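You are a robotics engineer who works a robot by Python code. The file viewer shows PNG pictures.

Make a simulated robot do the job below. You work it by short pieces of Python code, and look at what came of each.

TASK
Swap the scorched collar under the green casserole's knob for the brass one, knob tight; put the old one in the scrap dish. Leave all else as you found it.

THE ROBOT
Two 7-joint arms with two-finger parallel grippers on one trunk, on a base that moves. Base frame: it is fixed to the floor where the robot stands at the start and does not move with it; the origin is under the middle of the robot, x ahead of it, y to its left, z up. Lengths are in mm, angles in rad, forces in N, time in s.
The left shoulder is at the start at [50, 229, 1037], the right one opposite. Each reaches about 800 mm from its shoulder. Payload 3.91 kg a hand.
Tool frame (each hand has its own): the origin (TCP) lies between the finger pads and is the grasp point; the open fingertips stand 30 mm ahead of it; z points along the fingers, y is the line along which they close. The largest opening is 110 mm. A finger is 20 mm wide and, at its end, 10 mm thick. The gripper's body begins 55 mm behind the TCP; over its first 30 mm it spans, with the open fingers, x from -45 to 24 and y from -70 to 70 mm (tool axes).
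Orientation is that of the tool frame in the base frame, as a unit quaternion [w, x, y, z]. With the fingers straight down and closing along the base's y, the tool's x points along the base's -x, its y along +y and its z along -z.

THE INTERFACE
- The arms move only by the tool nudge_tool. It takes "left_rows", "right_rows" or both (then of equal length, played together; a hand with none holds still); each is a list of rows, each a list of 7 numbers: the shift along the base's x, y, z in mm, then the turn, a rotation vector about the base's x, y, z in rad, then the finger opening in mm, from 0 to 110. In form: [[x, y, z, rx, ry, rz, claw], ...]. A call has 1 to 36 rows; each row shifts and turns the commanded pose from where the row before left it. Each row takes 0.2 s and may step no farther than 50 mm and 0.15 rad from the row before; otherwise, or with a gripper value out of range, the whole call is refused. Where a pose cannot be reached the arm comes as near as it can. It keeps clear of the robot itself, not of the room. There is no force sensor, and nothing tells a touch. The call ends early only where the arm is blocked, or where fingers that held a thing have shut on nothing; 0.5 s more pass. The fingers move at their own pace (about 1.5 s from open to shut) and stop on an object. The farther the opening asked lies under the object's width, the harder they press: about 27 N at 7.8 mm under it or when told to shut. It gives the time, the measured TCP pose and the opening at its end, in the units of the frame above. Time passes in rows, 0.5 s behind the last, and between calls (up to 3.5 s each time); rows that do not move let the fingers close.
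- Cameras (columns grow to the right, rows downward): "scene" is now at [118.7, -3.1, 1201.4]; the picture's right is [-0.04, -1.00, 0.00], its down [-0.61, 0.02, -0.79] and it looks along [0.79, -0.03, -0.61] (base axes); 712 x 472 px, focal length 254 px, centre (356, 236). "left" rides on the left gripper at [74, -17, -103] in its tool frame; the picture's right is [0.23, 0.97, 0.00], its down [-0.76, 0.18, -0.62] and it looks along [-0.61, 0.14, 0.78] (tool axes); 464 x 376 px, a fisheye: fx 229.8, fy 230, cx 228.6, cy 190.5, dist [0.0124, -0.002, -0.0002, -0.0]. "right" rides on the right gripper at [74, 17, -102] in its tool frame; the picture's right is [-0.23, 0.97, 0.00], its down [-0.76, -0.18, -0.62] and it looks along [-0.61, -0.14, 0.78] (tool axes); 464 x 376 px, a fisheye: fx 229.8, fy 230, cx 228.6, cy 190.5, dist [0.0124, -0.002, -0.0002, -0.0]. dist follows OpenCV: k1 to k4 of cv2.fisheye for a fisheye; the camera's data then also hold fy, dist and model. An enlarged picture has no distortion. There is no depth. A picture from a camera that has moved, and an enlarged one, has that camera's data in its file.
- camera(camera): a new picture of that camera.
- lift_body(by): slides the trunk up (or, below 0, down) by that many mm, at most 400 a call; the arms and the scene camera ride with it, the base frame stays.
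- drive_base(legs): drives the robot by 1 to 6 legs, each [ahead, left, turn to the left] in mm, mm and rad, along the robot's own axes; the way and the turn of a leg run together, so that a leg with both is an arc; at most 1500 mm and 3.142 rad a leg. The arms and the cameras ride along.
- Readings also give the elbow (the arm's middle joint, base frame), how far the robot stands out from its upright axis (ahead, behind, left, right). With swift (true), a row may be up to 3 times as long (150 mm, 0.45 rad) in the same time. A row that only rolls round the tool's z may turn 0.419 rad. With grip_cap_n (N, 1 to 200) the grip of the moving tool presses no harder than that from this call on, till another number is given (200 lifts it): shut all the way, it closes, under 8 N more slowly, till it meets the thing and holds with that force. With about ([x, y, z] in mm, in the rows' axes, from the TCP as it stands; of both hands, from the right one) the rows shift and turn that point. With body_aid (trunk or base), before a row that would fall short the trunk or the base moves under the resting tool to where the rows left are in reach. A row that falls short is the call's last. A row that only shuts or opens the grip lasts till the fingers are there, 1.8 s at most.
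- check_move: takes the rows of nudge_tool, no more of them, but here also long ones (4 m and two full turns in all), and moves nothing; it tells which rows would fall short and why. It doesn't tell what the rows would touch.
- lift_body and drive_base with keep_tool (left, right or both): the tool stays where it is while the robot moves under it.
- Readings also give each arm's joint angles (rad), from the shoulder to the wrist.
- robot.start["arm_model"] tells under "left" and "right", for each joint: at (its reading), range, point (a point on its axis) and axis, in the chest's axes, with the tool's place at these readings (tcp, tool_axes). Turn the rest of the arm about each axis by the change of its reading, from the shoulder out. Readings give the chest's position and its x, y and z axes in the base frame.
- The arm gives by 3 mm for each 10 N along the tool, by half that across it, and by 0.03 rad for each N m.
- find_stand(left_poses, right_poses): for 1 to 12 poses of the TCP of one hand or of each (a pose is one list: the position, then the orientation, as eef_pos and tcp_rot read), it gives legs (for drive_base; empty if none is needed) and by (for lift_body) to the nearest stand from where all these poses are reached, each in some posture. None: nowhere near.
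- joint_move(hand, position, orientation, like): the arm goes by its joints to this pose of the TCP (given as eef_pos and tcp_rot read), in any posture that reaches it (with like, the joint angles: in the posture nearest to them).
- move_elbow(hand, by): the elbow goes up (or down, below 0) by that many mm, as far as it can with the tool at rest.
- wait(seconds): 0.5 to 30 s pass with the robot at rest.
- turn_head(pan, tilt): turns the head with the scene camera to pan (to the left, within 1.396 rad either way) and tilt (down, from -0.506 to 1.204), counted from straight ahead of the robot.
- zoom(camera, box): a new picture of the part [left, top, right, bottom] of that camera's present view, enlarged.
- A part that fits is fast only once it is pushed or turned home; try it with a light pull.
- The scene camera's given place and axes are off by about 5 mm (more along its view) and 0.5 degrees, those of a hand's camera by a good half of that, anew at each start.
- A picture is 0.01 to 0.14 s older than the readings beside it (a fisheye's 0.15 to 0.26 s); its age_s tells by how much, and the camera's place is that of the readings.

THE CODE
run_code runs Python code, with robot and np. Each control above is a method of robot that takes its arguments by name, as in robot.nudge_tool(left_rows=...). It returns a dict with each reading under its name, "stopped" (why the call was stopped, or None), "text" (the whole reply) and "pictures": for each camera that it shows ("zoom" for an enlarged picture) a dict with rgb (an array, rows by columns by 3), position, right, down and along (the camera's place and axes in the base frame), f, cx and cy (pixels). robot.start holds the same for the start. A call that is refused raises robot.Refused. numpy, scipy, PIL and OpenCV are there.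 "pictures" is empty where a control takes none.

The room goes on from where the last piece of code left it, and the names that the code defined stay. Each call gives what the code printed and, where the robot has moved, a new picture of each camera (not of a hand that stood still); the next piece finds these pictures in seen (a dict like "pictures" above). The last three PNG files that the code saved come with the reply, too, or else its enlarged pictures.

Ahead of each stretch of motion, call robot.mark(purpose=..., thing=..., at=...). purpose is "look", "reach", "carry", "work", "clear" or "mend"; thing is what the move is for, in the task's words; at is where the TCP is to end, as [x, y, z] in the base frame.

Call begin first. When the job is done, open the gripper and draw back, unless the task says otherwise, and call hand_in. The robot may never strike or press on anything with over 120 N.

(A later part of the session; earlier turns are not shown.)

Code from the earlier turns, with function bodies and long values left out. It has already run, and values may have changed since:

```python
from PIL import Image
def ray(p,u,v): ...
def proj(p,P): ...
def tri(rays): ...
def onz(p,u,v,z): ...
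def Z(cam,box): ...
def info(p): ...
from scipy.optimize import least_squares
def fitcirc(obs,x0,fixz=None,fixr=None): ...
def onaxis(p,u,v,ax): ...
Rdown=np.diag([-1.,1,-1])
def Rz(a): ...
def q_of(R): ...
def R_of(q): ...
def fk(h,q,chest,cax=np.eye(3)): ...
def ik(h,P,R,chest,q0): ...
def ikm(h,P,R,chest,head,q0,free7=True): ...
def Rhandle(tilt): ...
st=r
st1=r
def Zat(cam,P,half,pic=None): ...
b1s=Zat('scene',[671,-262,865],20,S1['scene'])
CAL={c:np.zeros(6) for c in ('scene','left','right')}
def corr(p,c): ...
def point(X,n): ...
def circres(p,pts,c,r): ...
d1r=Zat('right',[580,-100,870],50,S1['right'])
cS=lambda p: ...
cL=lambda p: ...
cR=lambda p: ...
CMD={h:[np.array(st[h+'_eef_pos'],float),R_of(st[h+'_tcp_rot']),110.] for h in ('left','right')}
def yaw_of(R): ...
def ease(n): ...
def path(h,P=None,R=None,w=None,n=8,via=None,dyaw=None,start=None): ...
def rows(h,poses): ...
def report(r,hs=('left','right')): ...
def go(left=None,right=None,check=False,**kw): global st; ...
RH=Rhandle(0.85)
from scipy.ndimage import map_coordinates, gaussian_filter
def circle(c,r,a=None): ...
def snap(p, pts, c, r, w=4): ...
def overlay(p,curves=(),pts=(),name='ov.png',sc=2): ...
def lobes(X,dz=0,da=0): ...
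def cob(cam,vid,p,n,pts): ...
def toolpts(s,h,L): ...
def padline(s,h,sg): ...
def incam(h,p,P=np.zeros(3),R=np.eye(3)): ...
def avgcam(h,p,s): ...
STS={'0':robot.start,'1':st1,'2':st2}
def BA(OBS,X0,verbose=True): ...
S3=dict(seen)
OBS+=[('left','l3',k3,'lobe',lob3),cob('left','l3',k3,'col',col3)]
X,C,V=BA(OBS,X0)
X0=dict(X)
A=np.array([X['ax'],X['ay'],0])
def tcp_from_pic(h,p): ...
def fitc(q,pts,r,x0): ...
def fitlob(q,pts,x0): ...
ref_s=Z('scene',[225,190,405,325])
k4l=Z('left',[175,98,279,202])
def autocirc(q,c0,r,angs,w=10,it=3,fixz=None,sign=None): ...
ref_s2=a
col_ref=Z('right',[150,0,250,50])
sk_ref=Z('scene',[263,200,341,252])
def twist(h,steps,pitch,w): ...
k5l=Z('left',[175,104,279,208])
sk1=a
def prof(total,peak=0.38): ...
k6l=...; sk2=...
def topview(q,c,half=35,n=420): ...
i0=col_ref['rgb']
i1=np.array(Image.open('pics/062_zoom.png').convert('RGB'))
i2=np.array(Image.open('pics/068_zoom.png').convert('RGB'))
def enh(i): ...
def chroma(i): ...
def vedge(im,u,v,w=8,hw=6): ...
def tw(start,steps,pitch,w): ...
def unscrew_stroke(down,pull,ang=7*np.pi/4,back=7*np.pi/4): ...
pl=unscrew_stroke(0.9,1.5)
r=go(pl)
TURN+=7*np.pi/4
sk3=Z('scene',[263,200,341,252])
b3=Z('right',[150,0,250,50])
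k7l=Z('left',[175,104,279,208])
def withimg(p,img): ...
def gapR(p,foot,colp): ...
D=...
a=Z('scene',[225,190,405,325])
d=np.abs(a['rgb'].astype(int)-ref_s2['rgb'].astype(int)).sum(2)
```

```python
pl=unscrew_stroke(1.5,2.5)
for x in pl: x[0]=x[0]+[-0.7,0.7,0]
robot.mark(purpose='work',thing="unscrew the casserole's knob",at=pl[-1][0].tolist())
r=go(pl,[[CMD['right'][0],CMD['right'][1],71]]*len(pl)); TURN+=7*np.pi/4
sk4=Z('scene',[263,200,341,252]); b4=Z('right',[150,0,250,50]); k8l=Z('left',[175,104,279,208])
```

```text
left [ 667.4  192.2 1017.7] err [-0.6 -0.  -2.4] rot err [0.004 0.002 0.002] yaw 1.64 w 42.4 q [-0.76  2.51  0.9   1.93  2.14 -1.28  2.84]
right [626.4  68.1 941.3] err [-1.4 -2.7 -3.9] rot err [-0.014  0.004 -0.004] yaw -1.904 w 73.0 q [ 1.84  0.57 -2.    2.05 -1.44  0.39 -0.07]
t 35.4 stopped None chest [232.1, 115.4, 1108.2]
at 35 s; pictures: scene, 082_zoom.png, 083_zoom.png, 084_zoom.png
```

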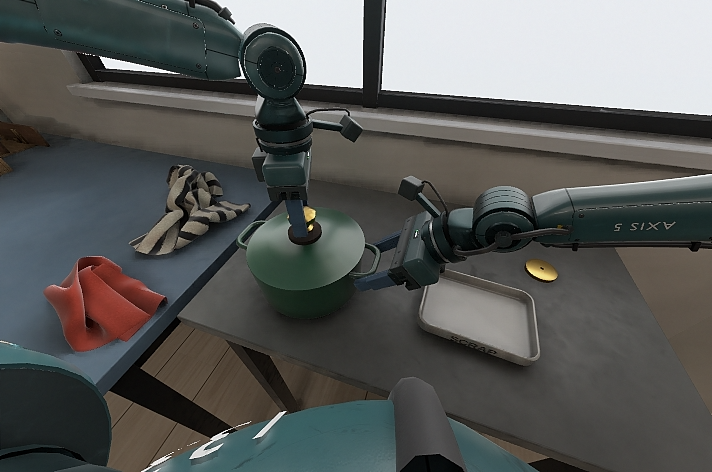

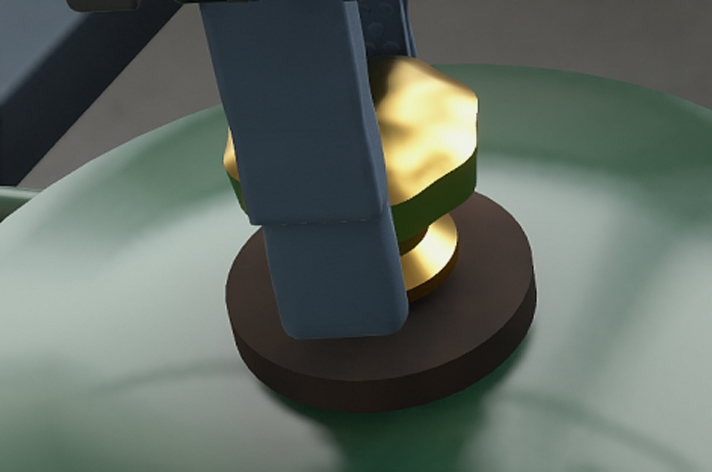

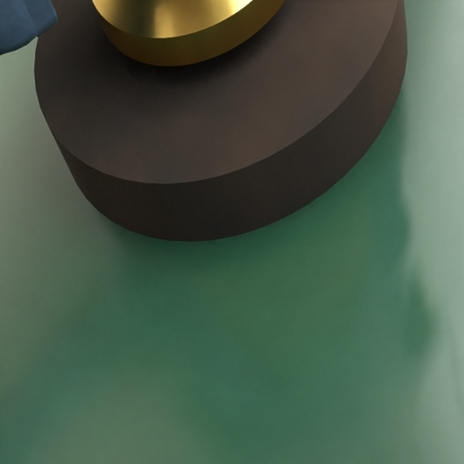

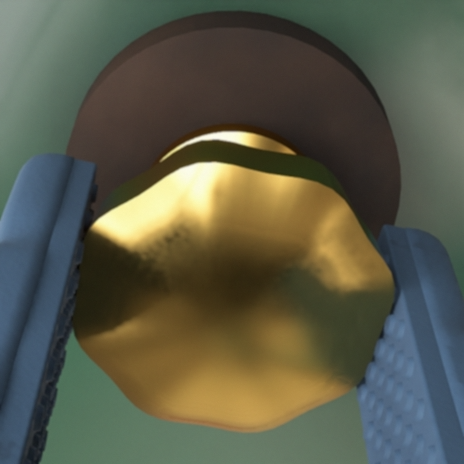

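```python
def gap_auto(p,g0,s=None):
    q=cR(avgcam('right',p,s or st)); az=np.arctan2(*(q['position'][:2]-A[:2])[::-1])
    c,_,e=autocirc(q,[667.5,191,967.5],X['colr'],az+np.linspace(-1.2,1.2,25),w=20,fixz=967.4)
    c=c+[0,0,8]
    im=gaussian_filter(np.sqrt(q['rgb'].astype(float)),(1,1,0)).sum(2); gs=np.arange(g0-2,g0+4,0.05); v=[]
    for g in gs:
        uv=proj(q,circle(c+[0,0,g],14.9,az+np.linspace(-0.5,0.7,21))); v.append(map_coordinates(im,[uv[:,1],uv[:,0]],order=1,mode='nearest').mean())
    return c.round(2),round(e,2),round(float(gs[np.argmax(np.gradient(v))]),2)
print(gap_auto(withimg(b3,i1),5.2),gap_auto(withimg(b3,i2),5.8),gap_auto(b3,6.6),gap_auto(b4,7.4))
def col_in_left(p,z0):
    q=cL(incam('left',p,np.zeros(3),Rdown))
    c=autocirc(q,[0,0,z0-8],X['colr'],np.pi+np.linspace(-1.0,1.0,25),w=25,fixz=z0-8)[0]; return (c@Rdown).round(2)
print(col_in_left(k4l,-40.3),col_in_left(k5l,-40.5),col_in_left(k6l,-41.2),col_in_left(k7l,-41.8),col_in_left(k8l,-42.6))
for p in (k4l,k5l,k6l,k7l,k8l):
    P,R=tcp_from_pic('left',p); print(P.round(1),R[:,2].round(4))
```

```text
(array([667.33, 190.17, 975.4 ]), 0.26, 4.8) (array([668.52, 190.89, 975.4 ]), 0.15, 5.5) (array([668.49, 192.16, 975.4 ]), 0.14, 6.75) (array([667.59, 191.4 , 975.4 ]), 0.01, 7.45)
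[-0.91 -0.18 48.3 ] [-1.04 -0.18 48.5 ] [-1.23 -0.19 49.2 ] [-0.06 -0.26 49.8 ] [ 1.73 -0.18 50.6 ]
[ 666.6  191.6 1016.2] [-0.0068  0.0041 -0.9999]
[ 667.2  191.8 1015.4] [-0.0036 -0.0005 -1.    ]
[ 668.1  191.  1016.1] [ 0.0003  0.0025 -1.    ]
[ 669.6  191.2 1018. ] [-0.      0.0013 -1.    ]
[ 667.7  191.6 1019.4] [ 0.0004  0.0053 -1.    ]
at 35 s; pictures: none, as the robot has not moved
```

```python
pl=unscrew_stroke(2.5,2.5)
for x in pl: x[0]=x[0]+[0,-0.5,0]
robot.mark(purpose='work',thing="unscrew the casserole's knob",at=pl[-1][0].tolist())
r=go(pl); report(r,['right']); TURN+=7*np.pi/4
sk5=Z('scene',[263,200,341,252]); b5=Z('right',[150,0,250,50]); k9l=Z('left',[175,104,279,208])
print(TURN/2/np.pi,gap_auto(b5,8.3),col_in_left(k9l,-43.5))
```

```text
left [ 668.7  192.1 1019.2] err [ 0.7  0.4 -1.8] rot err [0.004 0.002 0.002] yaw 1.64 w 42.4 q [-0.76  2.51  0.9   1.93  2.14 -1.28  2.84]
t 43.4 stopped None chest [233.0, 115.4, 1106.6]
right [626.6  69.2 940. ] err [-1.2 -1.6 -5.2] rot err [-0.014  0.004 -0.004] yaw -1.904 w 73.1 q [ 1.83  0.57 -2.    2.05 -1.44  0.38 -0.07]
t 43.4 stopped None chest [233.0, 115.4, 1106.6]
3.5 (array([668.06, 191.17, 975.4 ]), 0.2, 8.1) [ 0.06 -0.15 51.5 ]
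at 43 s; pictures: scene, 087_zoom.png, 088_zoom.png, 089_zoom.png
```

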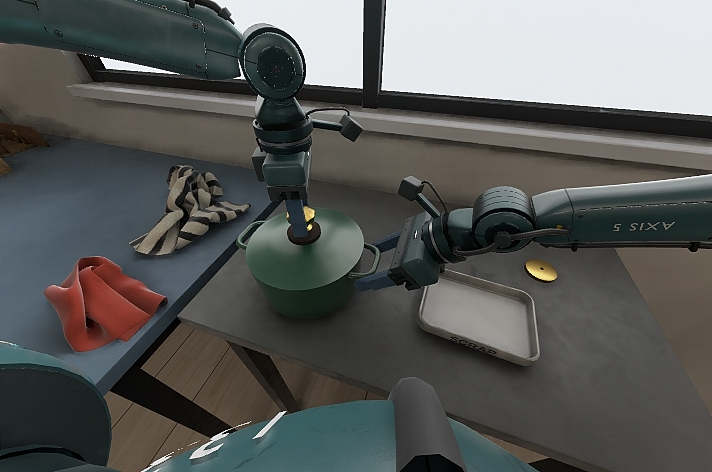

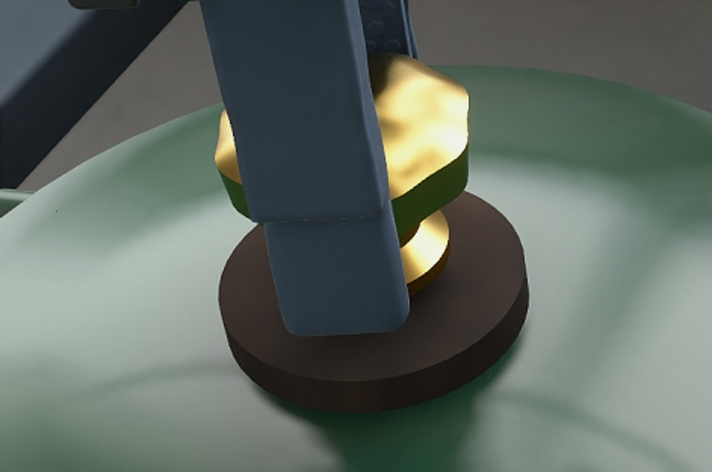

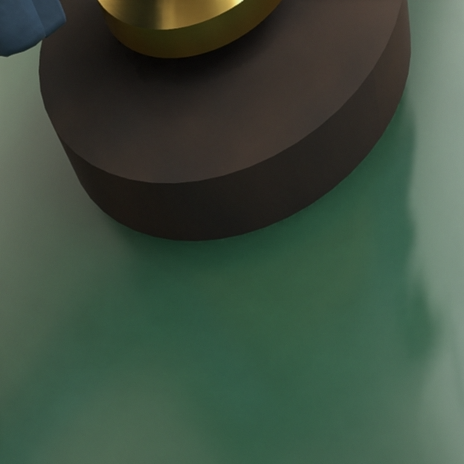

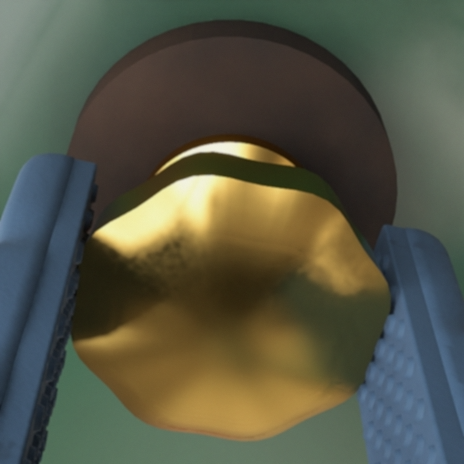

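```python
pl=unscrew_stroke(2.5,2.5)
robot.mark(purpose='work',thing="unscrew the casserole's knob",at=pl[-1][0].tolist())
r=go(pl); report(r,['right']); TURN+=7*np.pi/4
sk6=Z('scene',[263,200,341,252]); b6=Z('right',[150,0,250,50]); k10l=Z('left',[175,104,279,208])
print(TURN/2/np.pi,gap_auto(b6,9.1),col_in_left(k10l,-44.4))
```

```text
left [ 669.   192.5 1023.9] err [1.  0.8 2. ] rot err [ 0.001 -0.001 -0.002] yaw 1.636 w 42.4 q [-0.76  2.51  0.92  1.93  2.14 -1.29  2.84]
t 51.7 stopped None chest [232.7, 115.6, 1106.4]
right [626.6  69.5 940.2] err [-1.2 -1.3 -5. ] rot err [-0.014  0.004 -0.004] yaw -1.904 w 73.4 q [ 1.83  0.57 -2.    2.04 -1.44  0.39 -0.07]
t 51.7 stopped None chest [232.7, 115.6, 1106.4]
4.375 (array([667.9, 191.5, 975.4]), 0.26, 8.3) [ 0.55 -0.6  52.4 ]
at 52 s; pictures: scene, left, 092_zoom.png, 093_zoom.png, 094_zoom.png
```

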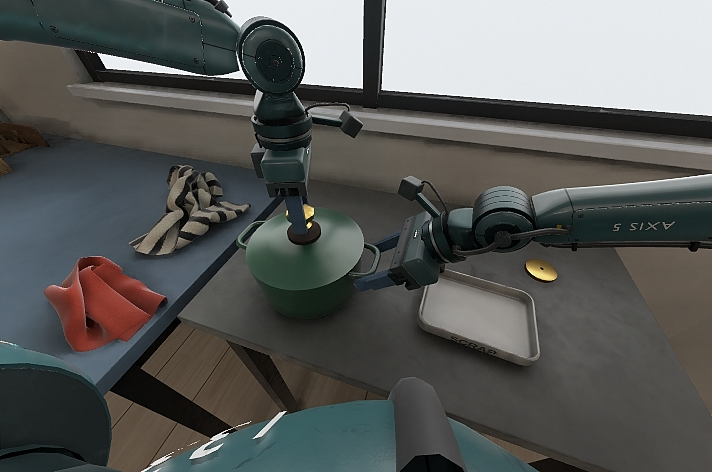

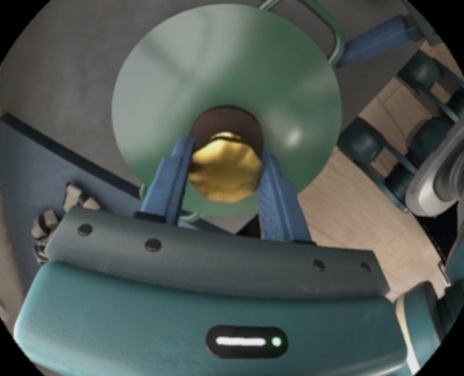

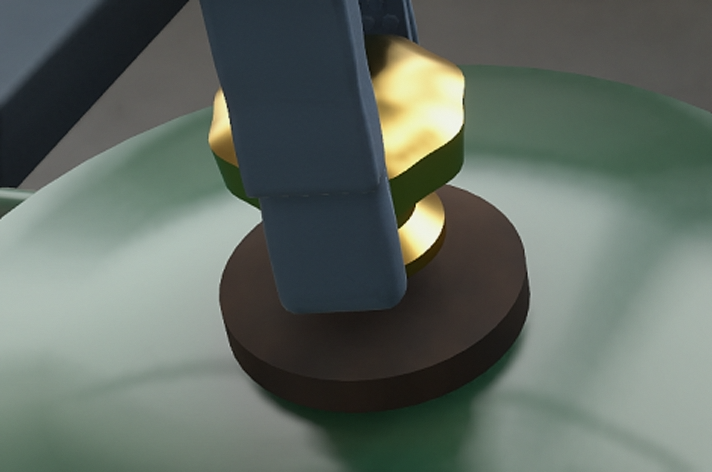

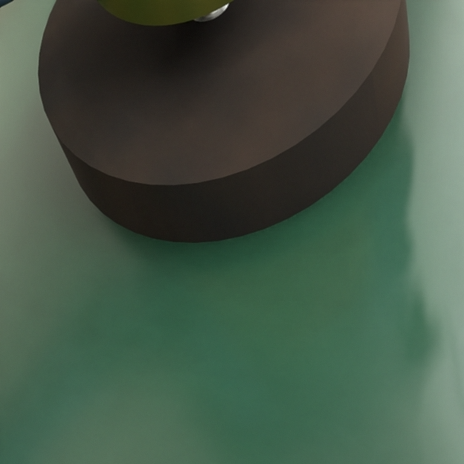

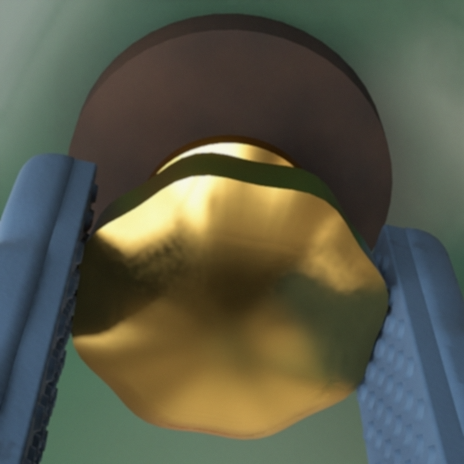

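```python
FREE=dict(cmd=[x.copy() if hasattr(x,'copy') else x for x in CMD['left']],st=st)
for P in ([735,410,1070],[715,410,1080],[700,400,1090]):
    for y in (0.3,0,-0.3,-0.6,-0.9):
        q=incam('left',S3['left'],np.array(P,float),Rz(y)@Rdown); d=q['position']-[667,192,979]
        print(P,y,proj(q,[667,192,979]).round(),round(np.degrees(np.arctan2(d[1],d[0]))),round(np.degrees(np.arctan2(d[2],np.hypot(d[0],d[1])))))
```

```text
[735, 410, 1070] 0.3 [[ 52. -30.]] 89 47
[735, 410, 1070] 0 [[25. 34.]] 92 44
[735, 410, 1070] -0.3 [[23. 96.]] 92 41
[735, 410, 1070] -0.6 [[ 38. 150.]] 91 38
[735, 410, 1070] -0.9 [[ 65. 193.]] 88 36
[715, 410, 1080] 0.3 [[ 52. -10.]] 95 48
[715, 410, 1080] 0 [[32. 51.]] 97 45
[715, 410, 1080] -0.3 [[ 34. 109.]] 97 42
[715, 410, 1080] -0.6 [[ 51. 158.]] 95 40
[715, 410, 1080] -0.9 [[ 80. 197.]] 92 37
[700, 400, 1090] 0.3 [[60.  6.]] 101 51
[700, 400, 1090] 0 [[44. 63.]] 102 48
[700, 400, 1090] -0.3 [[ 48. 115.]] 101 44
[700, 400, 1090] -0.6 [[ 66. 160.]] 99 42
[700, 400, 1090] -0.9 [[ 94. 196.]] 96 40
at 52 s; pictures: none, as the robot has not moved
```

```python
p,R,w=CMD['left']
pl=[[p+[0,0,dz],R,25] for dz in (4,12,24)]
PARK=np.array([715,405,1080.]); YP=-0.25
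pl+=path('left',PARK,None,25,n=17,via=[p+[0,0,62],p+[20,80,58]],dyaw=YP-yaw_of(R),start=pl[-1])
pr_=[[CMD['right'][0],RH,71]]*4+[[CMD['right'][0],RH,100]]*16
c=robot.check_move(left_rows=rows('left',pl)); print(c['text'])
if 'every row is in reach' in c['text']:
    robot.mark(purpose='carry',thing="the casserole's knob, held aside",at=PARK.tolist())
    r=go(pl,pr_); STS['4']=r
    sk7=Z('scene',[275,213,335,253]); b7=Z('right',[150,0,250,50]); l7=Zat('left',[667,192,975],28,robot.camera(camera='left')['pictures']['left'])
```

```text
every row is in reach
left [ 713.6  405.7 1083.4] err [-1.4  0.7  3.4] rot err [ 0.006 -0.001  0.005] yaw -0.245 w 42.4 q [-0.72  1.97  1.03  1.73  1.91 -1.78  0.47]
right [627.7  71.6 944.5] err [-0.1  0.8 -0.7] rot err [ 0.     0.002 -0.001] yaw -1.904 w 99.2 q [ 1.83  0.57 -1.99  2.04 -1.42  0.38 -0.09]
t 56.2 stopped None chest [232.6, 115.9, 1106.9]
at 56 s; pictures: scene, right, left, 098_zoom.png, 099_zoom.png, 101_zoom.png
```

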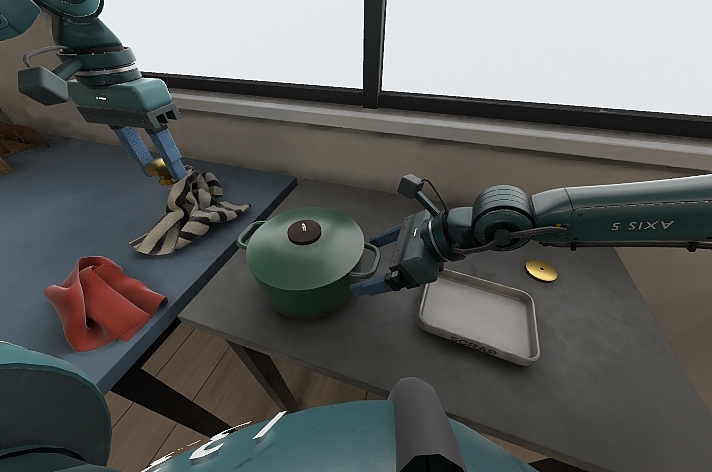

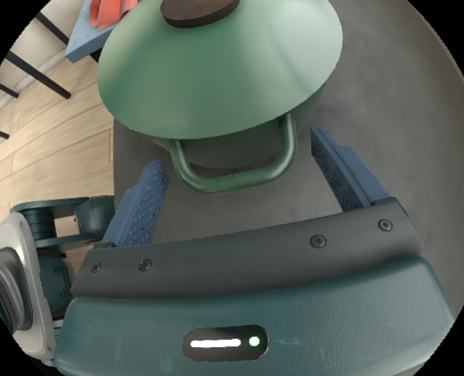

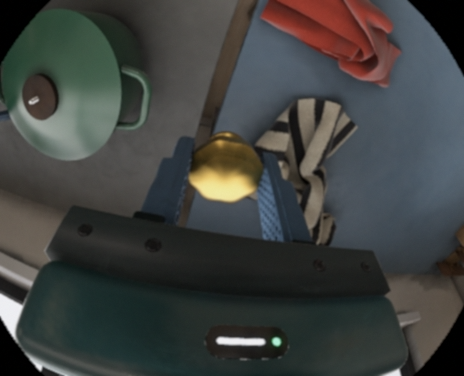

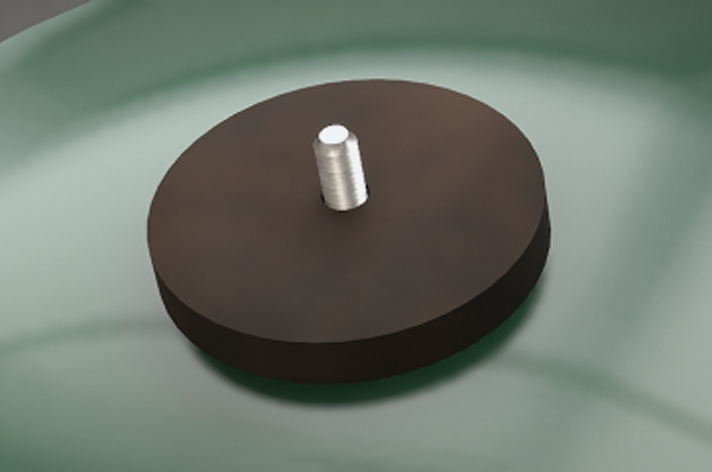

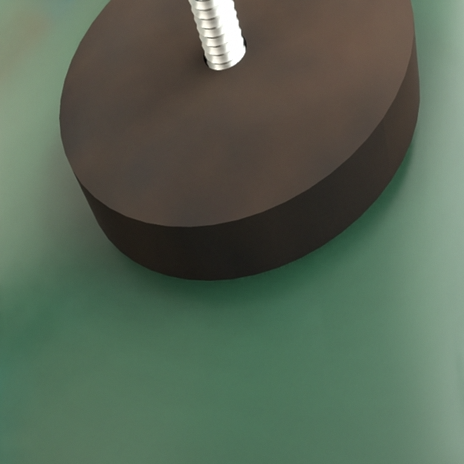

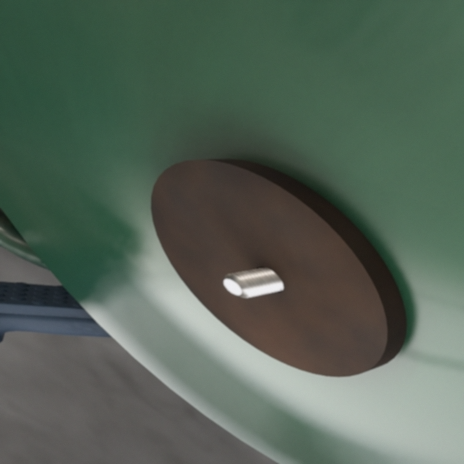

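```python
S4=dict(seen)
print('tip',tri([ray(cS(sk7),333.5,134),ray(cL(avgcam('left',l7,st)),232.5,286.5)]))
print('col scene',autocirc(cS(sk7),[667.5,191.5,975.4],X['colr'],np.linspace(0,6.2,40),w=12,fixz=975.4)[::2])
print('col left',autocirc(cL(avgcam('left',l7,st)),[667.5,191.5,975.4],X['colr'],np.linspace(0,6.2,40),w=8,fixz=975.4)[::2])
print('col right',gap_auto(b7,5))
YR=-2.2; RR=Rz(YR)@Rdown
pr_=path('right',[667.6,191.8,1008],RR,78,n=15,via=[[620,50,1015],[630,80,1075],[667.6,191.8,1075]])
for x in pr_[:4]: x[2]=100
print([ (x[0]+x[1][:,2]*30).round().tolist() for x in pr_])
c=robot.check_move(right_rows=rows('right',pr_)); print(c['text'])
if 'every row is in reach' in c['text']:
    robot.mark(purpose='reach',thing="the scorched collar",at=[667.6,191.8,998.5])
    r=go(right=pr_); STS['5']=r; report(r,['left'])
    r5=Z('right',[170,105,290,225]); s5=Z('scene',[263,200,341,252]); l5=Z('left',[8,62,78,132])
```

```text
tip (array([667.7775119 , 192.46495122, 988.62657784]), [0.4824202386104173, 0.48242023861064615])
col scene (array([668.62093946, 192.37996782, 975.4       ]), 0.056562502421193143)
col left (array([667.43236316, 192.84794617, 975.4       ]), 0.47233104763254197)
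col right (array([668.92, 193.93, 975.4 ]), 0.24, 8.95)
[[634.0, 89.0, 936.0], [633.0, 86.0, 948.0], [633.0, 84.0, 963.0], [633.0, 85.0, 978.0], [635.0, 90.0, 993.0], [638.0, 99.0, 1006.0], [642.0, 111.0, 1017.0], [647.0, 126.0, 1023.0], [652.0, 142.0, 1026.0], [657.0, 158.0, 1024.0], [662.0, 172.0, 1019.0], [665.0, 182.0, 1010.0], [667.0, 189.0, 999.0], [668.0, 192.0, 988.0], [668.0, 192.0, 978.0]]
every row is in reach
right [ 667.4  191.8 1007.7] err [-0.2  0.  -0.3] rot err [ 0.003 -0.005  0.003] yaw -2.197 w 77.7 q [ 2.07 -0.31 -1.91  1.1  -0.92  1.39  0.12]
t 59.6 stopped None chest [232.2, 115.9, 1107.5]
left [ 713.9  405.9 1083.1] err [-1.1  0.9  3.1] rot err [ 0.     0.002 -0.001] yaw -0.251 w 42.4 q [-0.72  1.97  1.03  1.72  1.92 -1.78  0.46]
t 59.6 stopped None chest [232.2, 115.9, 1107.5]
at 60 s; pictures: scene, right, 105_zoom.png, 106_zoom.png, 107_zoom.png
```

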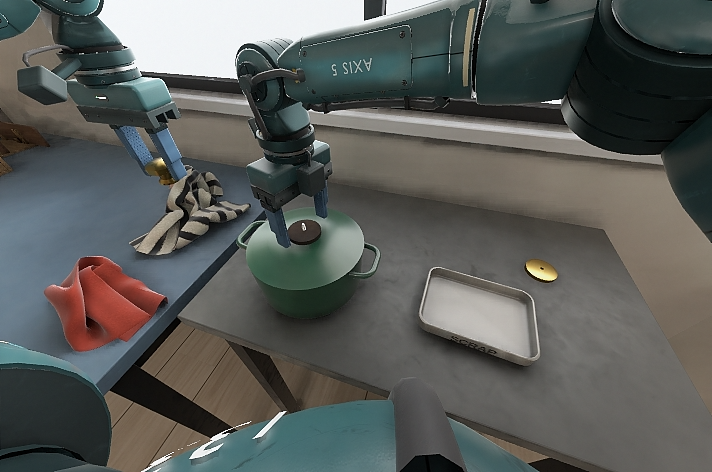

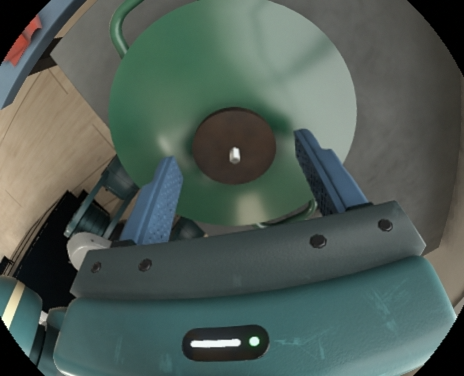

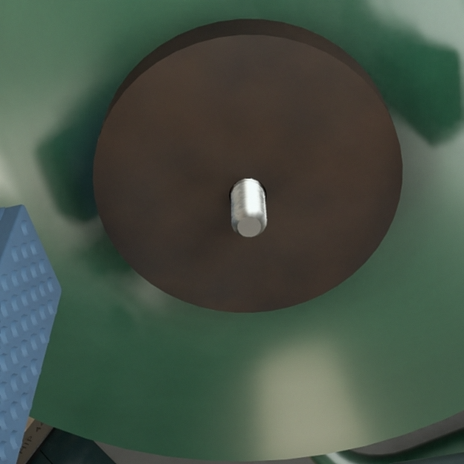

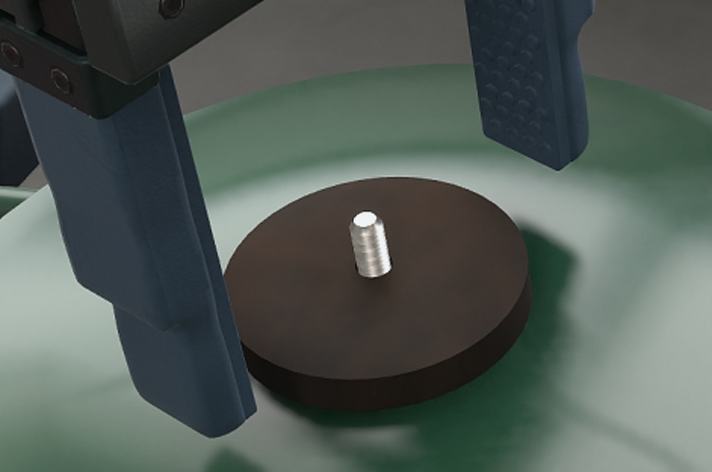

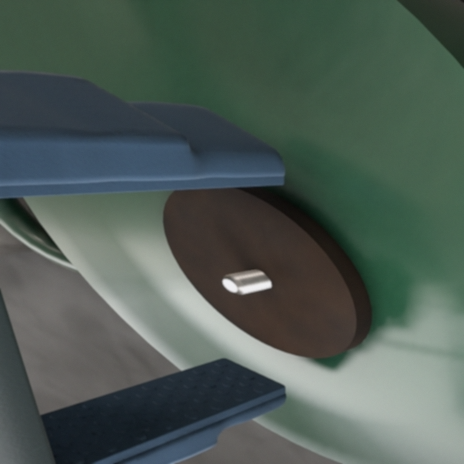

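```python
Rr=R_of(st['right_tcp_rot']); q=cR(incam('right',r5,np.zeros(3),Rr))
pts=snap(q,[(110,115),(94,175),(105,228),(145,280),(200,306),(250,312),(310,300),(365,263),(396,210),(402,160),(385,108),(330,56),(290,40),(245,34),(200,42),(150,70)],[0,0,-32],28,3)
c,e=fitc(q,pts,X['colr'],[0,0,-32.]); print('collar rel',c.round(2),e)
print('tip rel',onaxis(q,248.5,226.5,c[:2]).round(2))
# finger corners triangulated from the scene and left cameras against the stud tip
ql=cL(avgcam('left',l5,st)); qs=cS(s5)
tip,_=tri([ray(qs,364.5,218.5),ray(ql,230,284.5)]); print(tip,_)
cs=[tri([ray(qs,*a),ray(ql,*b)]) for a,b in [((484,135),(222,359)),((558,170),(286,388)),((257,411),(284,185))]]
for P,e in cs: print(((P-tip)@Rr).round(2),np.round(e,2))
```

```text
collar rel [  0.69   1.38 -33.43] 0.22392254263455488
tip rel [  0.64   1.42 -20.31]
[667.47138565 192.32433245 989.17596825] [0.07629024044878704, 0.07629024044886415]
[-2.27 30.07 -1.48] [0.67 0.67]
[ 0.03 50.96 21.69] [0.96 0.96]
[ -0.68 -32.09  21.87] [0.26 0.26]
at 60 s; pictures: none, as the robot has not moved
```

```python
cs=[tri([ray(qs,*a),ray(ql,*b)]) for a,b in [((558,170),(222,359)),((484,135),(286,388))]]
for P,e in cs: print(((P-tip)@Rr).round(2),np.round(e,2))
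below=np.mean([((P-tip)@Rr)[2] for P,e in cs]); dz=min(10.3,13.1+6.7-below); print(dz)
PC=CMD['right'][0]+[0.6,1.2,-dz]
robot.mark(purpose='reach',thing="the scorched collar",at=PC.tolist())
r=go(right=path('right',PC,RR,68,n=3)+[[PC,RR,68],[PC,RR,44]]); STS['6']=r
r6=Z('right',[170,105,290,225]); s6=Z('scene',[263,200,341,252]); l6=Z('left',[8,62,78,132])
```

```text
[-10.98  39.73   9.09] [0.83 0.83]
[ 8.52 40.29 10.  ] [0.79 0.79]
10.258660557839322
right [668.9 194.  996.8] err [ 0.7  1.  -0.9] rot err [ 0.002 -0.004  0.003] yaw -2.197 w 54.6 q [ 2.05 -0.32 -1.92  1.11 -0.93  1.37  0.13]
t 60.9 stopped None chest [232.1, 115.8, 1107.6]
at 61 s; pictures: scene, right, 110_zoom.png, 111_zoom.png, 112_zoom.png
```

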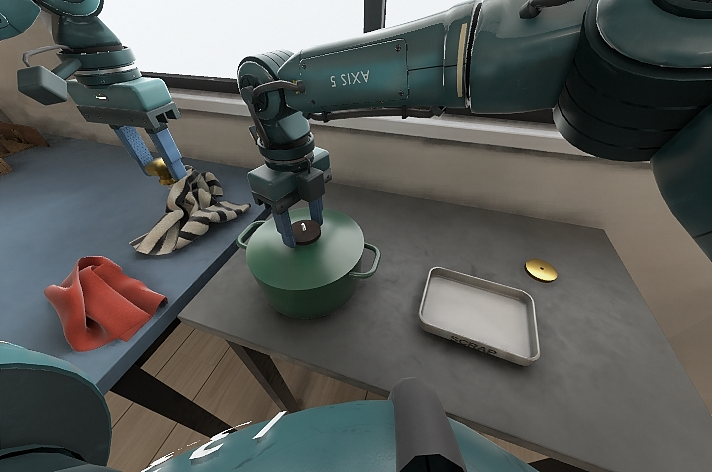

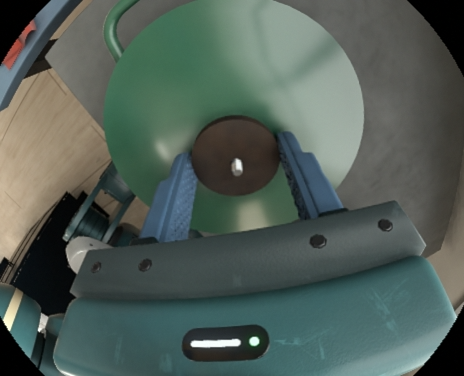

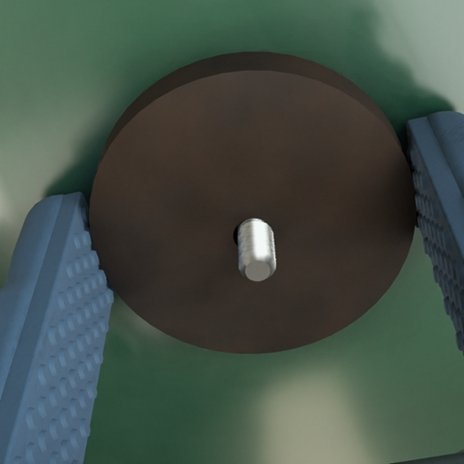

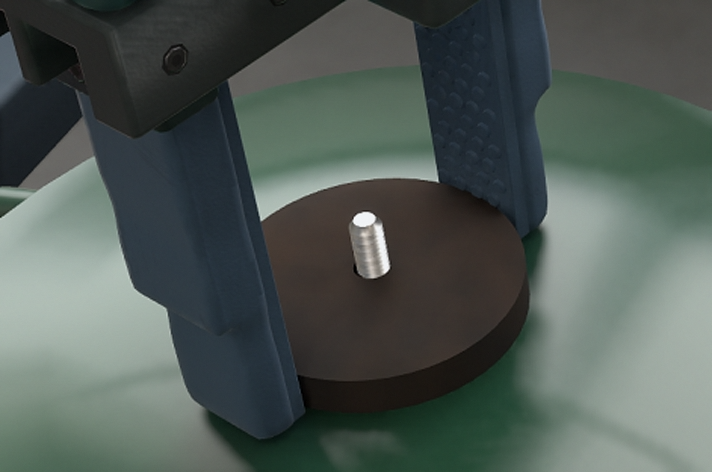

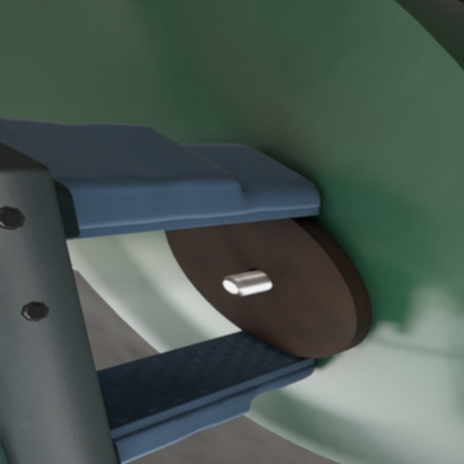

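```python
robot.mark(purpose='carry',thing="the scorched collar, off the stud",at=(PC+[0,0,27]).tolist())
r=go(right=path('right',PC+[0,-0.2,27],RR,44,n=6)); STS['7']=r
r7=Z('right',[170,105,290,225]); s7=Z('scene',[263,200,341,252]); l7b=Z('left',[8,62,78,132])
print([onz(cR(avgcam('right',d1r,st1)),u,v,877).round() for u,v in [(84,159),(412,138),(426,372),(148,388)]])
```

```text
right [ 668.2  193.6 1024. ] err [ 0.   0.8 -0.7] rot err [ 0.002 -0.004  0.003] yaw -2.197 w 54.6 q [ 2.09 -0.32 -1.88  1.08 -0.91  1.43  0.11]
t 62.4 stopped None chest [232.2, 115.9, 1107.5]
[array([ 490., -155.,  877.]), array([555.,   7., 877.]), array([672., -42., 877.]), array([ 606., -205.,  877.])]
at 62 s; pictures: scene, right, 115_zoom.png, 116_zoom.png, 117_zoom.png
```

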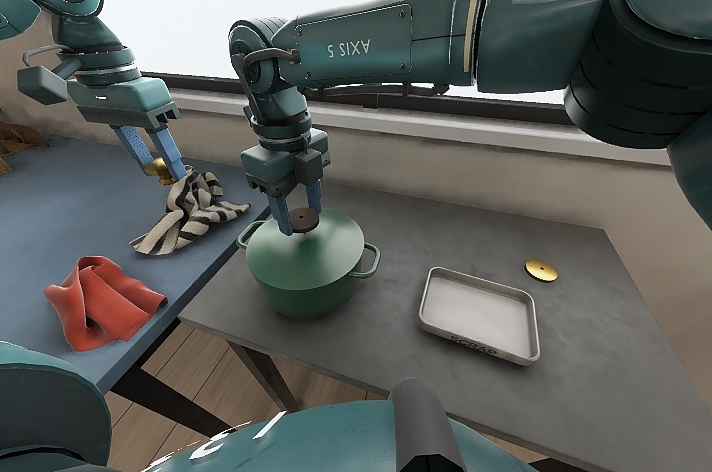

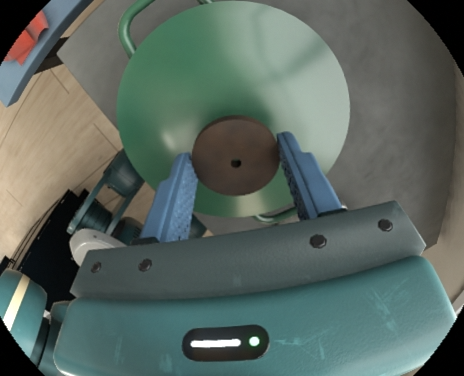

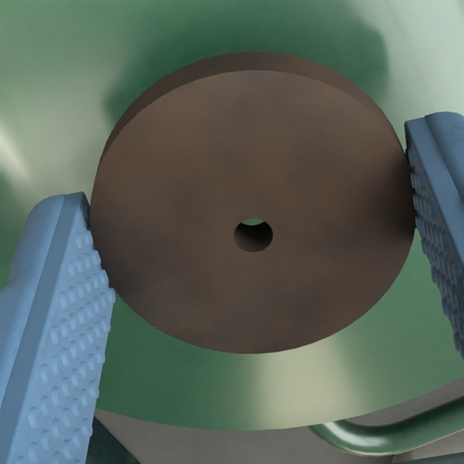

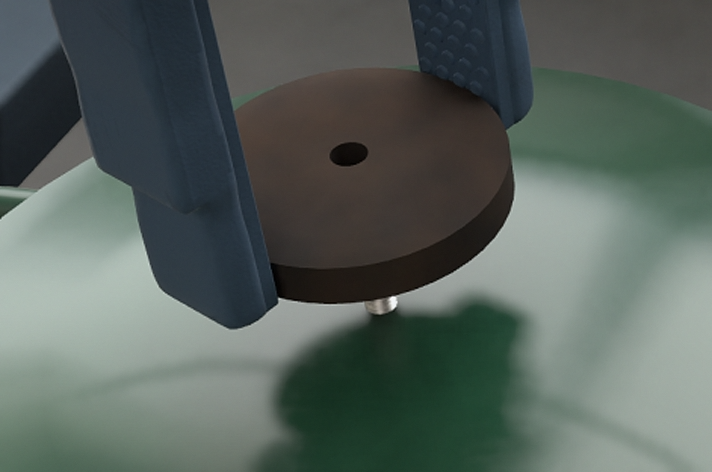

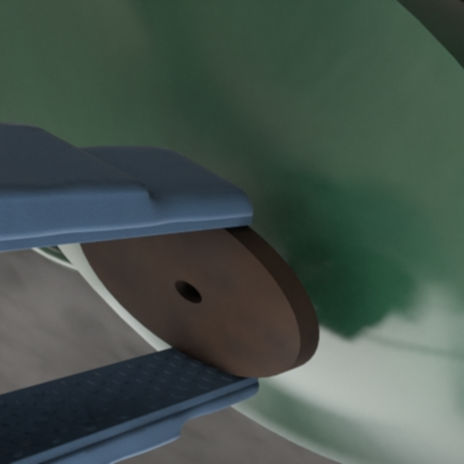

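```python
PD=np.array([581,-99,887.5])
pr_=path('right',PD,RR,44,n=15,via=[[650,120,1045],[583,-95,1030],[581,-99,950],[581,-99,910]])
c=robot.check_move(right_rows=rows('right',pr_)); print(c['text'], np.linalg.norm(np.array(rows('right',pr_))[:,:3],axis=1).round())
if np.linalg.norm(np.array(rows('right',pr_))[:,:3],axis=1).max()>49:
    pr_=path('right',PD,RR,44,n=18,via=[[650,120,1045],[583,-95,1030],[581,-99,950],[581,-99,910]])
if 'every row is in reach' in c['text']:
    robot.mark(purpose='carry',thing="the scorched collar, into the scrap dish",at=PD.tolist())
    r=go(right=pr_); STS['8']=r
    s8=Z('scene',[275,213,335,253]); l8=Z('left',[8,62,78,132]); sd=Z('scene',[410,255,550,370])
```

```text
every row is in reach [17. 27. 36. 43. 45. 43. 38. 32. 26. 21. 17. 13. 10.  7.  5.]
right [ 580.8 -100.   888. ] err [-0.2 -1.   0.5] rot err [ 0.002 -0.004  0.003] yaw -2.197 w 54.6 q [ 2.04  0.6  -2.22  2.06 -1.38  1.08  0.14]
t 65.7 stopped None chest [232.2, 115.8, 1107.6]
at 66 s; pictures: scene, right, 121_zoom.png, 122_zoom.png, 123_zoom.png
```

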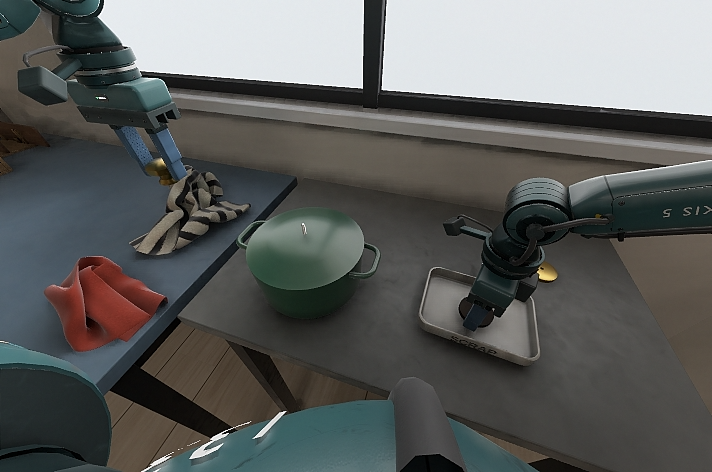

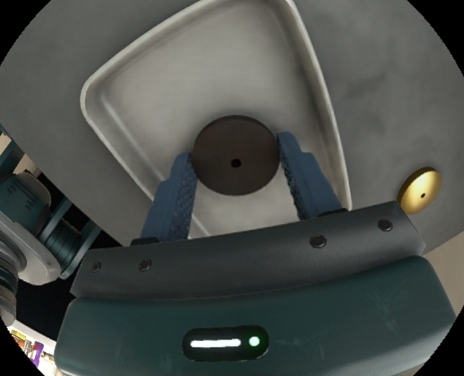

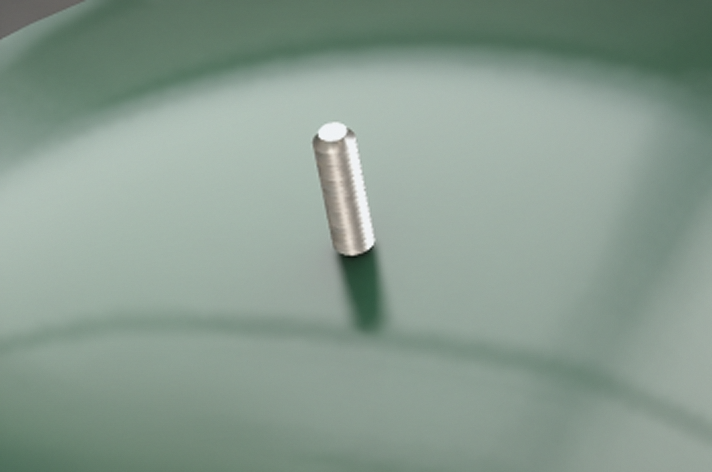

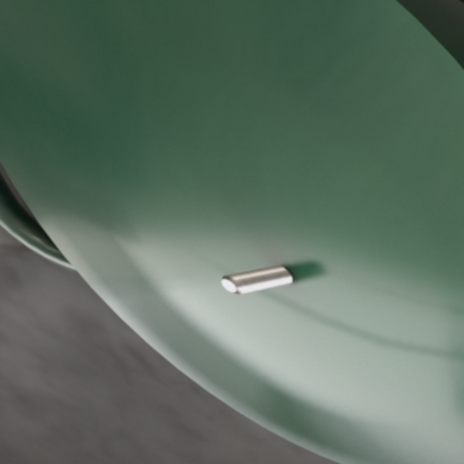

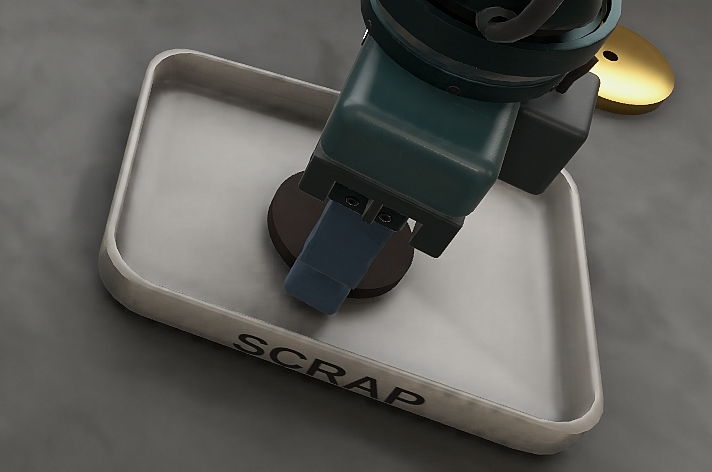

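```python
r8=Z('right',[390,160,452,222])
```

```text
at 66 s; pictures: 125_zoom.png
```

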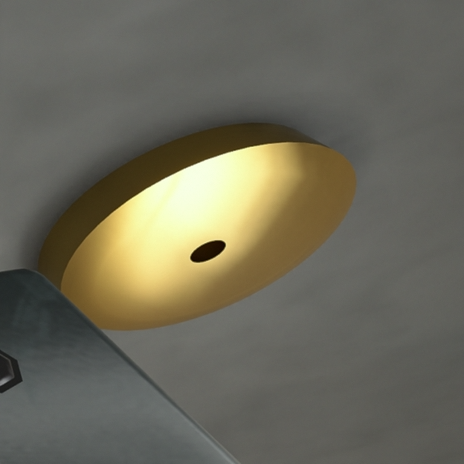

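```python
OBS+=[('right','r8',avgcam('right',r8,st),'pt',('hole',207.8,251.2))]
# stud tip and collar seen together from three cameras (after the knob came off)
X0.update(tipx=667.6,tipy=192.4,tipz=989,c2x=668,c2y=192.6,c2z=975.4,c2r=28)
q5=avgcam('right',r5,STS['5'])
OBS+=[('right','r5',q5,'pt',('tip',248.5,226.5)),('scene','s5',s5,'pt',('tip',364.5,218.5)),('left','l5',avgcam('left',l5,STS['5']),'pt',('tip',230,284.5)),
('right','r5',q5,'circ',('c2',pts)),
('scene','s5',s5,'circ',('c2',autocirc(cS(s5),[668,192.4,975.4],28,np.linspace(-3.0,1.4,14),w=8,fixz=975.4)[1]))]
X2,C2,V2=BA(OBS,X0)
```

```text
l1 pt apex 1.07 | s0 lobe  1.08 | l2 fing  1.12 | l3 lobe  1.09 | 
{'hx': (675.49, 0.77), 'hy': (-266.67, 1.16), 'hz': (858.73, 1.08), 'ax': (667.05, 0.35), 'ay': (192.7, 0.35), 'apexz': (1012.31, 1.05), 'colz': (974.79, 0.77), 'colr': (27.94, 0.08), 'lidz': (947.97, 0.81), 'lidr': (100.75, 0.26), 'lobez': (1005.62, 0.77), 'lober': (22.59, 0.11), 'lobea': (0.46, 0.0), 'fx': (9.52, 0.11), 'fz': (29.6, 0.57), 'fg': (0.66, 0.24), 'tipx': (668.3, 0.55), 'tipy': (192.56, 0.65), 'tipz': (987.83, 1.02), 'c2x': (668.35, 0.55), 'c2y': (192.49, 0.63), 'c2z': (974.73, 1.04), 'c2r': (27.87, 0.17)}
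scene [ 1.9889  1.692   7.9908 -0.0018 -0.0028  0.0053]
left [ 0.4519 -0.9777  0.6916  0.0026  0.0049  0.001 ]
right [-4.6682  0.0948  2.148   0.0024 -0.0004  0.0033]
at 66 s; pictures: none, as the robot has not moved
```

```python
X,C,V=X2,C2,V2; CAL.update(C); X0=dict(X)
PD2=PD-[0,0,3.5]
robot.mark(purpose='carry',thing="the scorched collar, into the scrap dish",at=PD2.tolist())
r=go(right=[[PD-[0,0,2],RR,44],[PD2,RR,44],[PD2,RR,72]])
PB=np.array([675.5,-266.5,892])
pr_=path('right',PB,RR,76,n=12,via=[[581,-99,960],[590,-115,960],[675.5,-266.5,960],[675.5,-266.5,925]])
print([(x[0]-[0,0,30]).round().tolist() for x in pr_])
robot.mark(purpose='reach',thing="the brass collar",at=[675.5,-266.5,881.5])
r=go(right=pr_); STS['9']=r
r9=Z('right',[170,105,290,225]); s9=Z('scene',[440,235,590,345])
```

```text
right [580.7 -99.1 885.5] err [-0.3 -0.1  1.5] rot err [ 0.002 -0.004  0.003] yaw -2.197 w 72.0 q [ 2.03  0.59 -2.22  2.06 -1.38  1.07  0.14]
t 66.6 stopped None chest [232.1, 115.9, 1107.6]
[[581.0, -100.0, 872.0], [583.0, -103.0, 890.0], [589.0, -112.0, 905.0], [599.0, -130.0, 916.0], [614.0, -157.0, 921.0], [631.0, -188.0, 920.0], [648.0, -218.0, 915.0], [662.0, -242.0, 905.0], [670.0, -257.0, 894.0], [674.0, -264.0, 882.0], [675.0, -266.0, 871.0], [676.0, -266.0, 862.0]]
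right [ 674.7 -267.9  892.7] err [-0.8 -1.4  0.7] rot err [ 0.001 -0.002  0.003] yaw -2.197 w 76.0 q [ 1.91  0.79 -2.16  1.54 -1.31  1.25 -0.52]
t 69.7 stopped None chest [232.2, 115.8, 1107.6]
at 70 s; pictures: scene, right, 128_zoom.png, 129_zoom.png
```

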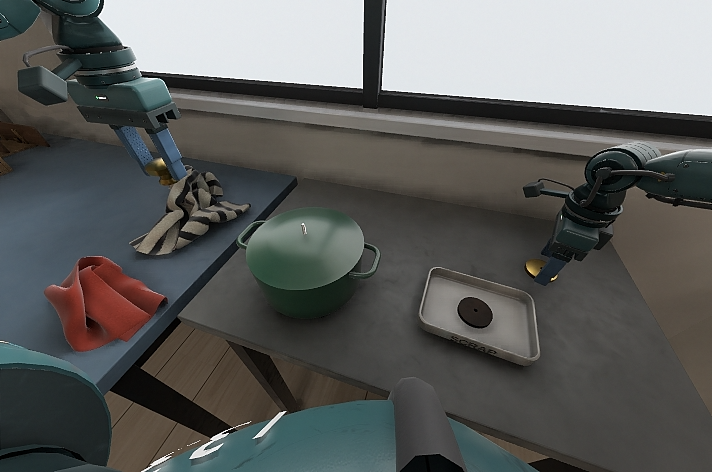

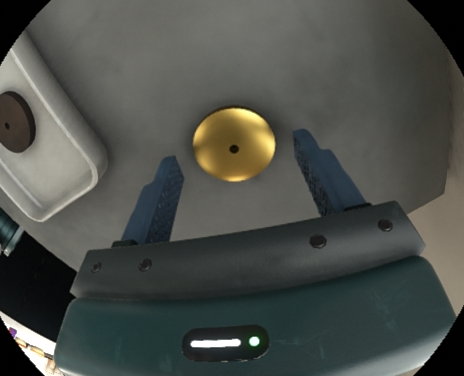

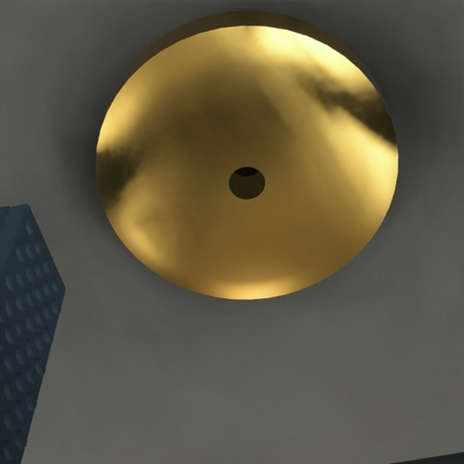

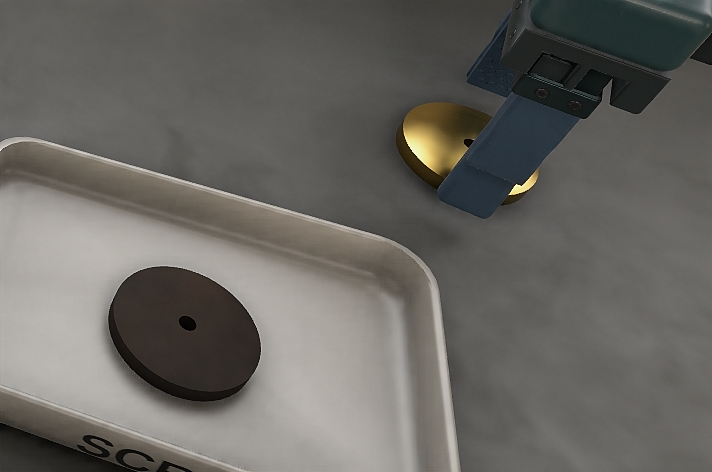

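```python
Rr=R_of(st['right_tcp_rot']); q=cR(incam('right',r9,np.zeros(3),Rr))
pb=snap(q,[(112,103),(96,163),(107,215),(147,267),(200,293),(250,299),(310,287),(365,247),(392,200),(398,150),(382,98),(330,48),(290,31),(245,26),(200,33),(150,61)],[0,0,-34],28,3)
c,e=fitc(q,pb,X['colr'],[0,0,-34.]); print('brass rel',c.round(2),e, 'hole',onz(q,247,183,c[2]).round(2), onz(q,247,183,-34).round(2))
q=cR(incam('right',r5,np.zeros(3),R_of(STS['5']['right_tcp_rot']))); print('old rel before',fitc(q,pts,X['colr'],[0,0,-34.]))
q=cR(incam('right',r7,np.zeros(3),R_of(STS['7']['right_tcp_rot']))); c7=autocirc(q,[0,0,-23],X['colr'],np.linspace(0,6.2,40),w=8); print('old held',c7[0],c7[2], onz(q,253.5,235,c7[0][2]))
OBS+=[('right','r9',avgcam('right',r9,st),'pt',('hole',247,183))]
X2,C2,V2=BA(OBS,X0)
print(tcp_from_pic('right',r9)[0])
```

```text
brass rel [  0.38   1.25 -38.2 ] 0.22375897462784317 hole [ -0.37   0.39 -38.2 ] [  1.23   1.96 -34.  ]
old rel before (array([  0.54482184,   1.26684093, -33.69041975]), 0.23289567863201333)
old held [ -0.2804962   -0.28899049 -22.48802633] 0.2270055180340753 [ -1.08696798  -1.2865798  -22.48802633]
l1 pt apex 1.07 | s0 lobe  1.08 | l2 fing  1.12 | l3 lobe  1.09 | 
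{'hx': (675.77, 0.53), 'hy': (-266.74, 0.7), 'hz': (858.47, 0.95), 'ax': (667.09, 0.34), 'ay': (192.75, 0.33), 'apexz': (1012.27, 1.03), 'colz': (974.75, 0.76), 'colr': (27.94, 0.08), 'lidz': (947.92, 0.8), 'lidr': (100.76, 0.24), 'lobez': (1005.58, 0.75), 'lober': (22.59, 0.11), 'lobea': (0.46, 0.0), 'fx': (9.51, 0.11), 'fz': (29.61, 0.57), 'fg': (0.66, 0.22), 'tipx': (668.32, 0.55), 'tipy': (192.58, 0.65), 'tipz': (987.81, 1.01), 'c2x': (668.37, 0.55), 'c2y': (192.5, 0.63), 'c2z': (974.72, 1.03), 'c2r': (27.87, 0.16)}
scene [ 2.0397  1.7047  8.0657 -0.0018 -0.003   0.0053]
left [ 0.4023 -0.9853  0.7042  0.0026  0.0052  0.0009]
right [-4.6953  0.0862  2.1755  0.0024 -0.0002  0.0031]
[ 675.20380861 -268.96781874  892.42762856]
at 70 s; pictures: none, as the robot has not moved
```

```python
X,C,V=X2,C2,V2; CAL.update(C); X0=dict(X)
def point(X,n):
    if n=='hole': return np.array([X['hx'],X['hy'],X['hz']])
    if n in('brim','bbot'): return np.array([X['hx'],X['hy'],X[n+'z']])
    if n+'x' in X: return np.array([X[n+'x'],X[n+'y'],X[n+'z']])
    return np.array([X['ax'],X['ay'],X[n+'z']])
X0.update(brimz=856.3,brimr=27.8,bbotz=848.7,bbotr=27.8); X=dict(X0)
q8=avgcam('right',r8,STS['8']); q9=avgcam('right',r9,STS['9'])
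OBS+=[('right','r9',q9,'circ',('brim',pb)),
cob('right','r8',q8,'brim',[(63,275),(90,230),(150,186),(220,155),(290,142),(335,151),(356,180),(335,227),(270,279),(190,319),(125,330)]),
cob('right','r8',q8,'bbot',[(40,255),(70,205),(130,162),(200,132),(260,123)]),
cob('scene','s1',b1s,'brim',[(201,175),(220,125),(290,106),(400,126),(500,185),(560,255),(572,305),(540,348),(470,361),(370,338),(280,287),(220,222)]),
cob('scene','s1',b1s,'bbot',[(200,262),(250,315),(330,365),(420,390),(490,386)])]
X2,C2,V2=BA(OBS,X0); print(V2['r9'])
```

```text
l1 pt apex 1.07 | s0 lobe  1.08 | l2 fing  1.13 | l3 lobe  1.09 | 
{'hx': (675.64, 0.51), 'hy': (-267.04, 0.66), 'hz': (858.09, 0.9), 'ax': (667.05, 0.34), 'ay': (192.73, 0.33), 'apexz': (1012.28, 1.03), 'colz': (974.73, 0.75), 'colr': (27.96, 0.08), 'lidz': (947.88, 0.8), 'lidr': (100.82, 0.24), 'lobez': (1005.58, 0.75), 'lober': (22.6, 0.11), 'lobea': (0.46, 0.0), 'fx': (9.52, 0.11), 'fz': (29.56, 0.57), 'fg': (0.7, 0.22), 'tipx': (668.28, 0.55), 'tipy': (192.54, 0.65), 'tipz': (987.82, 1.01), 'c2x': (668.32, 0.55), 'c2y': (192.48, 0.63), 'c2z': (974.71, 1.03), 'c2r': (27.9, 0.16), 'brimz': (855.92, 0.9), 'brimr': (27.8, 0.13), 'bbotz': (847.98, 1.02), 'bbotr': (27.83, 0.48)}
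scene [ 2.254   1.6438  7.6904 -0.0023 -0.0033  0.0058]
left [ 0.3751 -0.9245  0.5665  0.0027  0.0054  0.0012]
right [-4.6195  0.1793  2.0103  0.0027 -0.0007  0.0031]
[ 0.08803577  0.46599161 -0.48871528 -0.00020504  0.00007485  0.00003597]
at 70 s; pictures: none, as the robot has not moved
```

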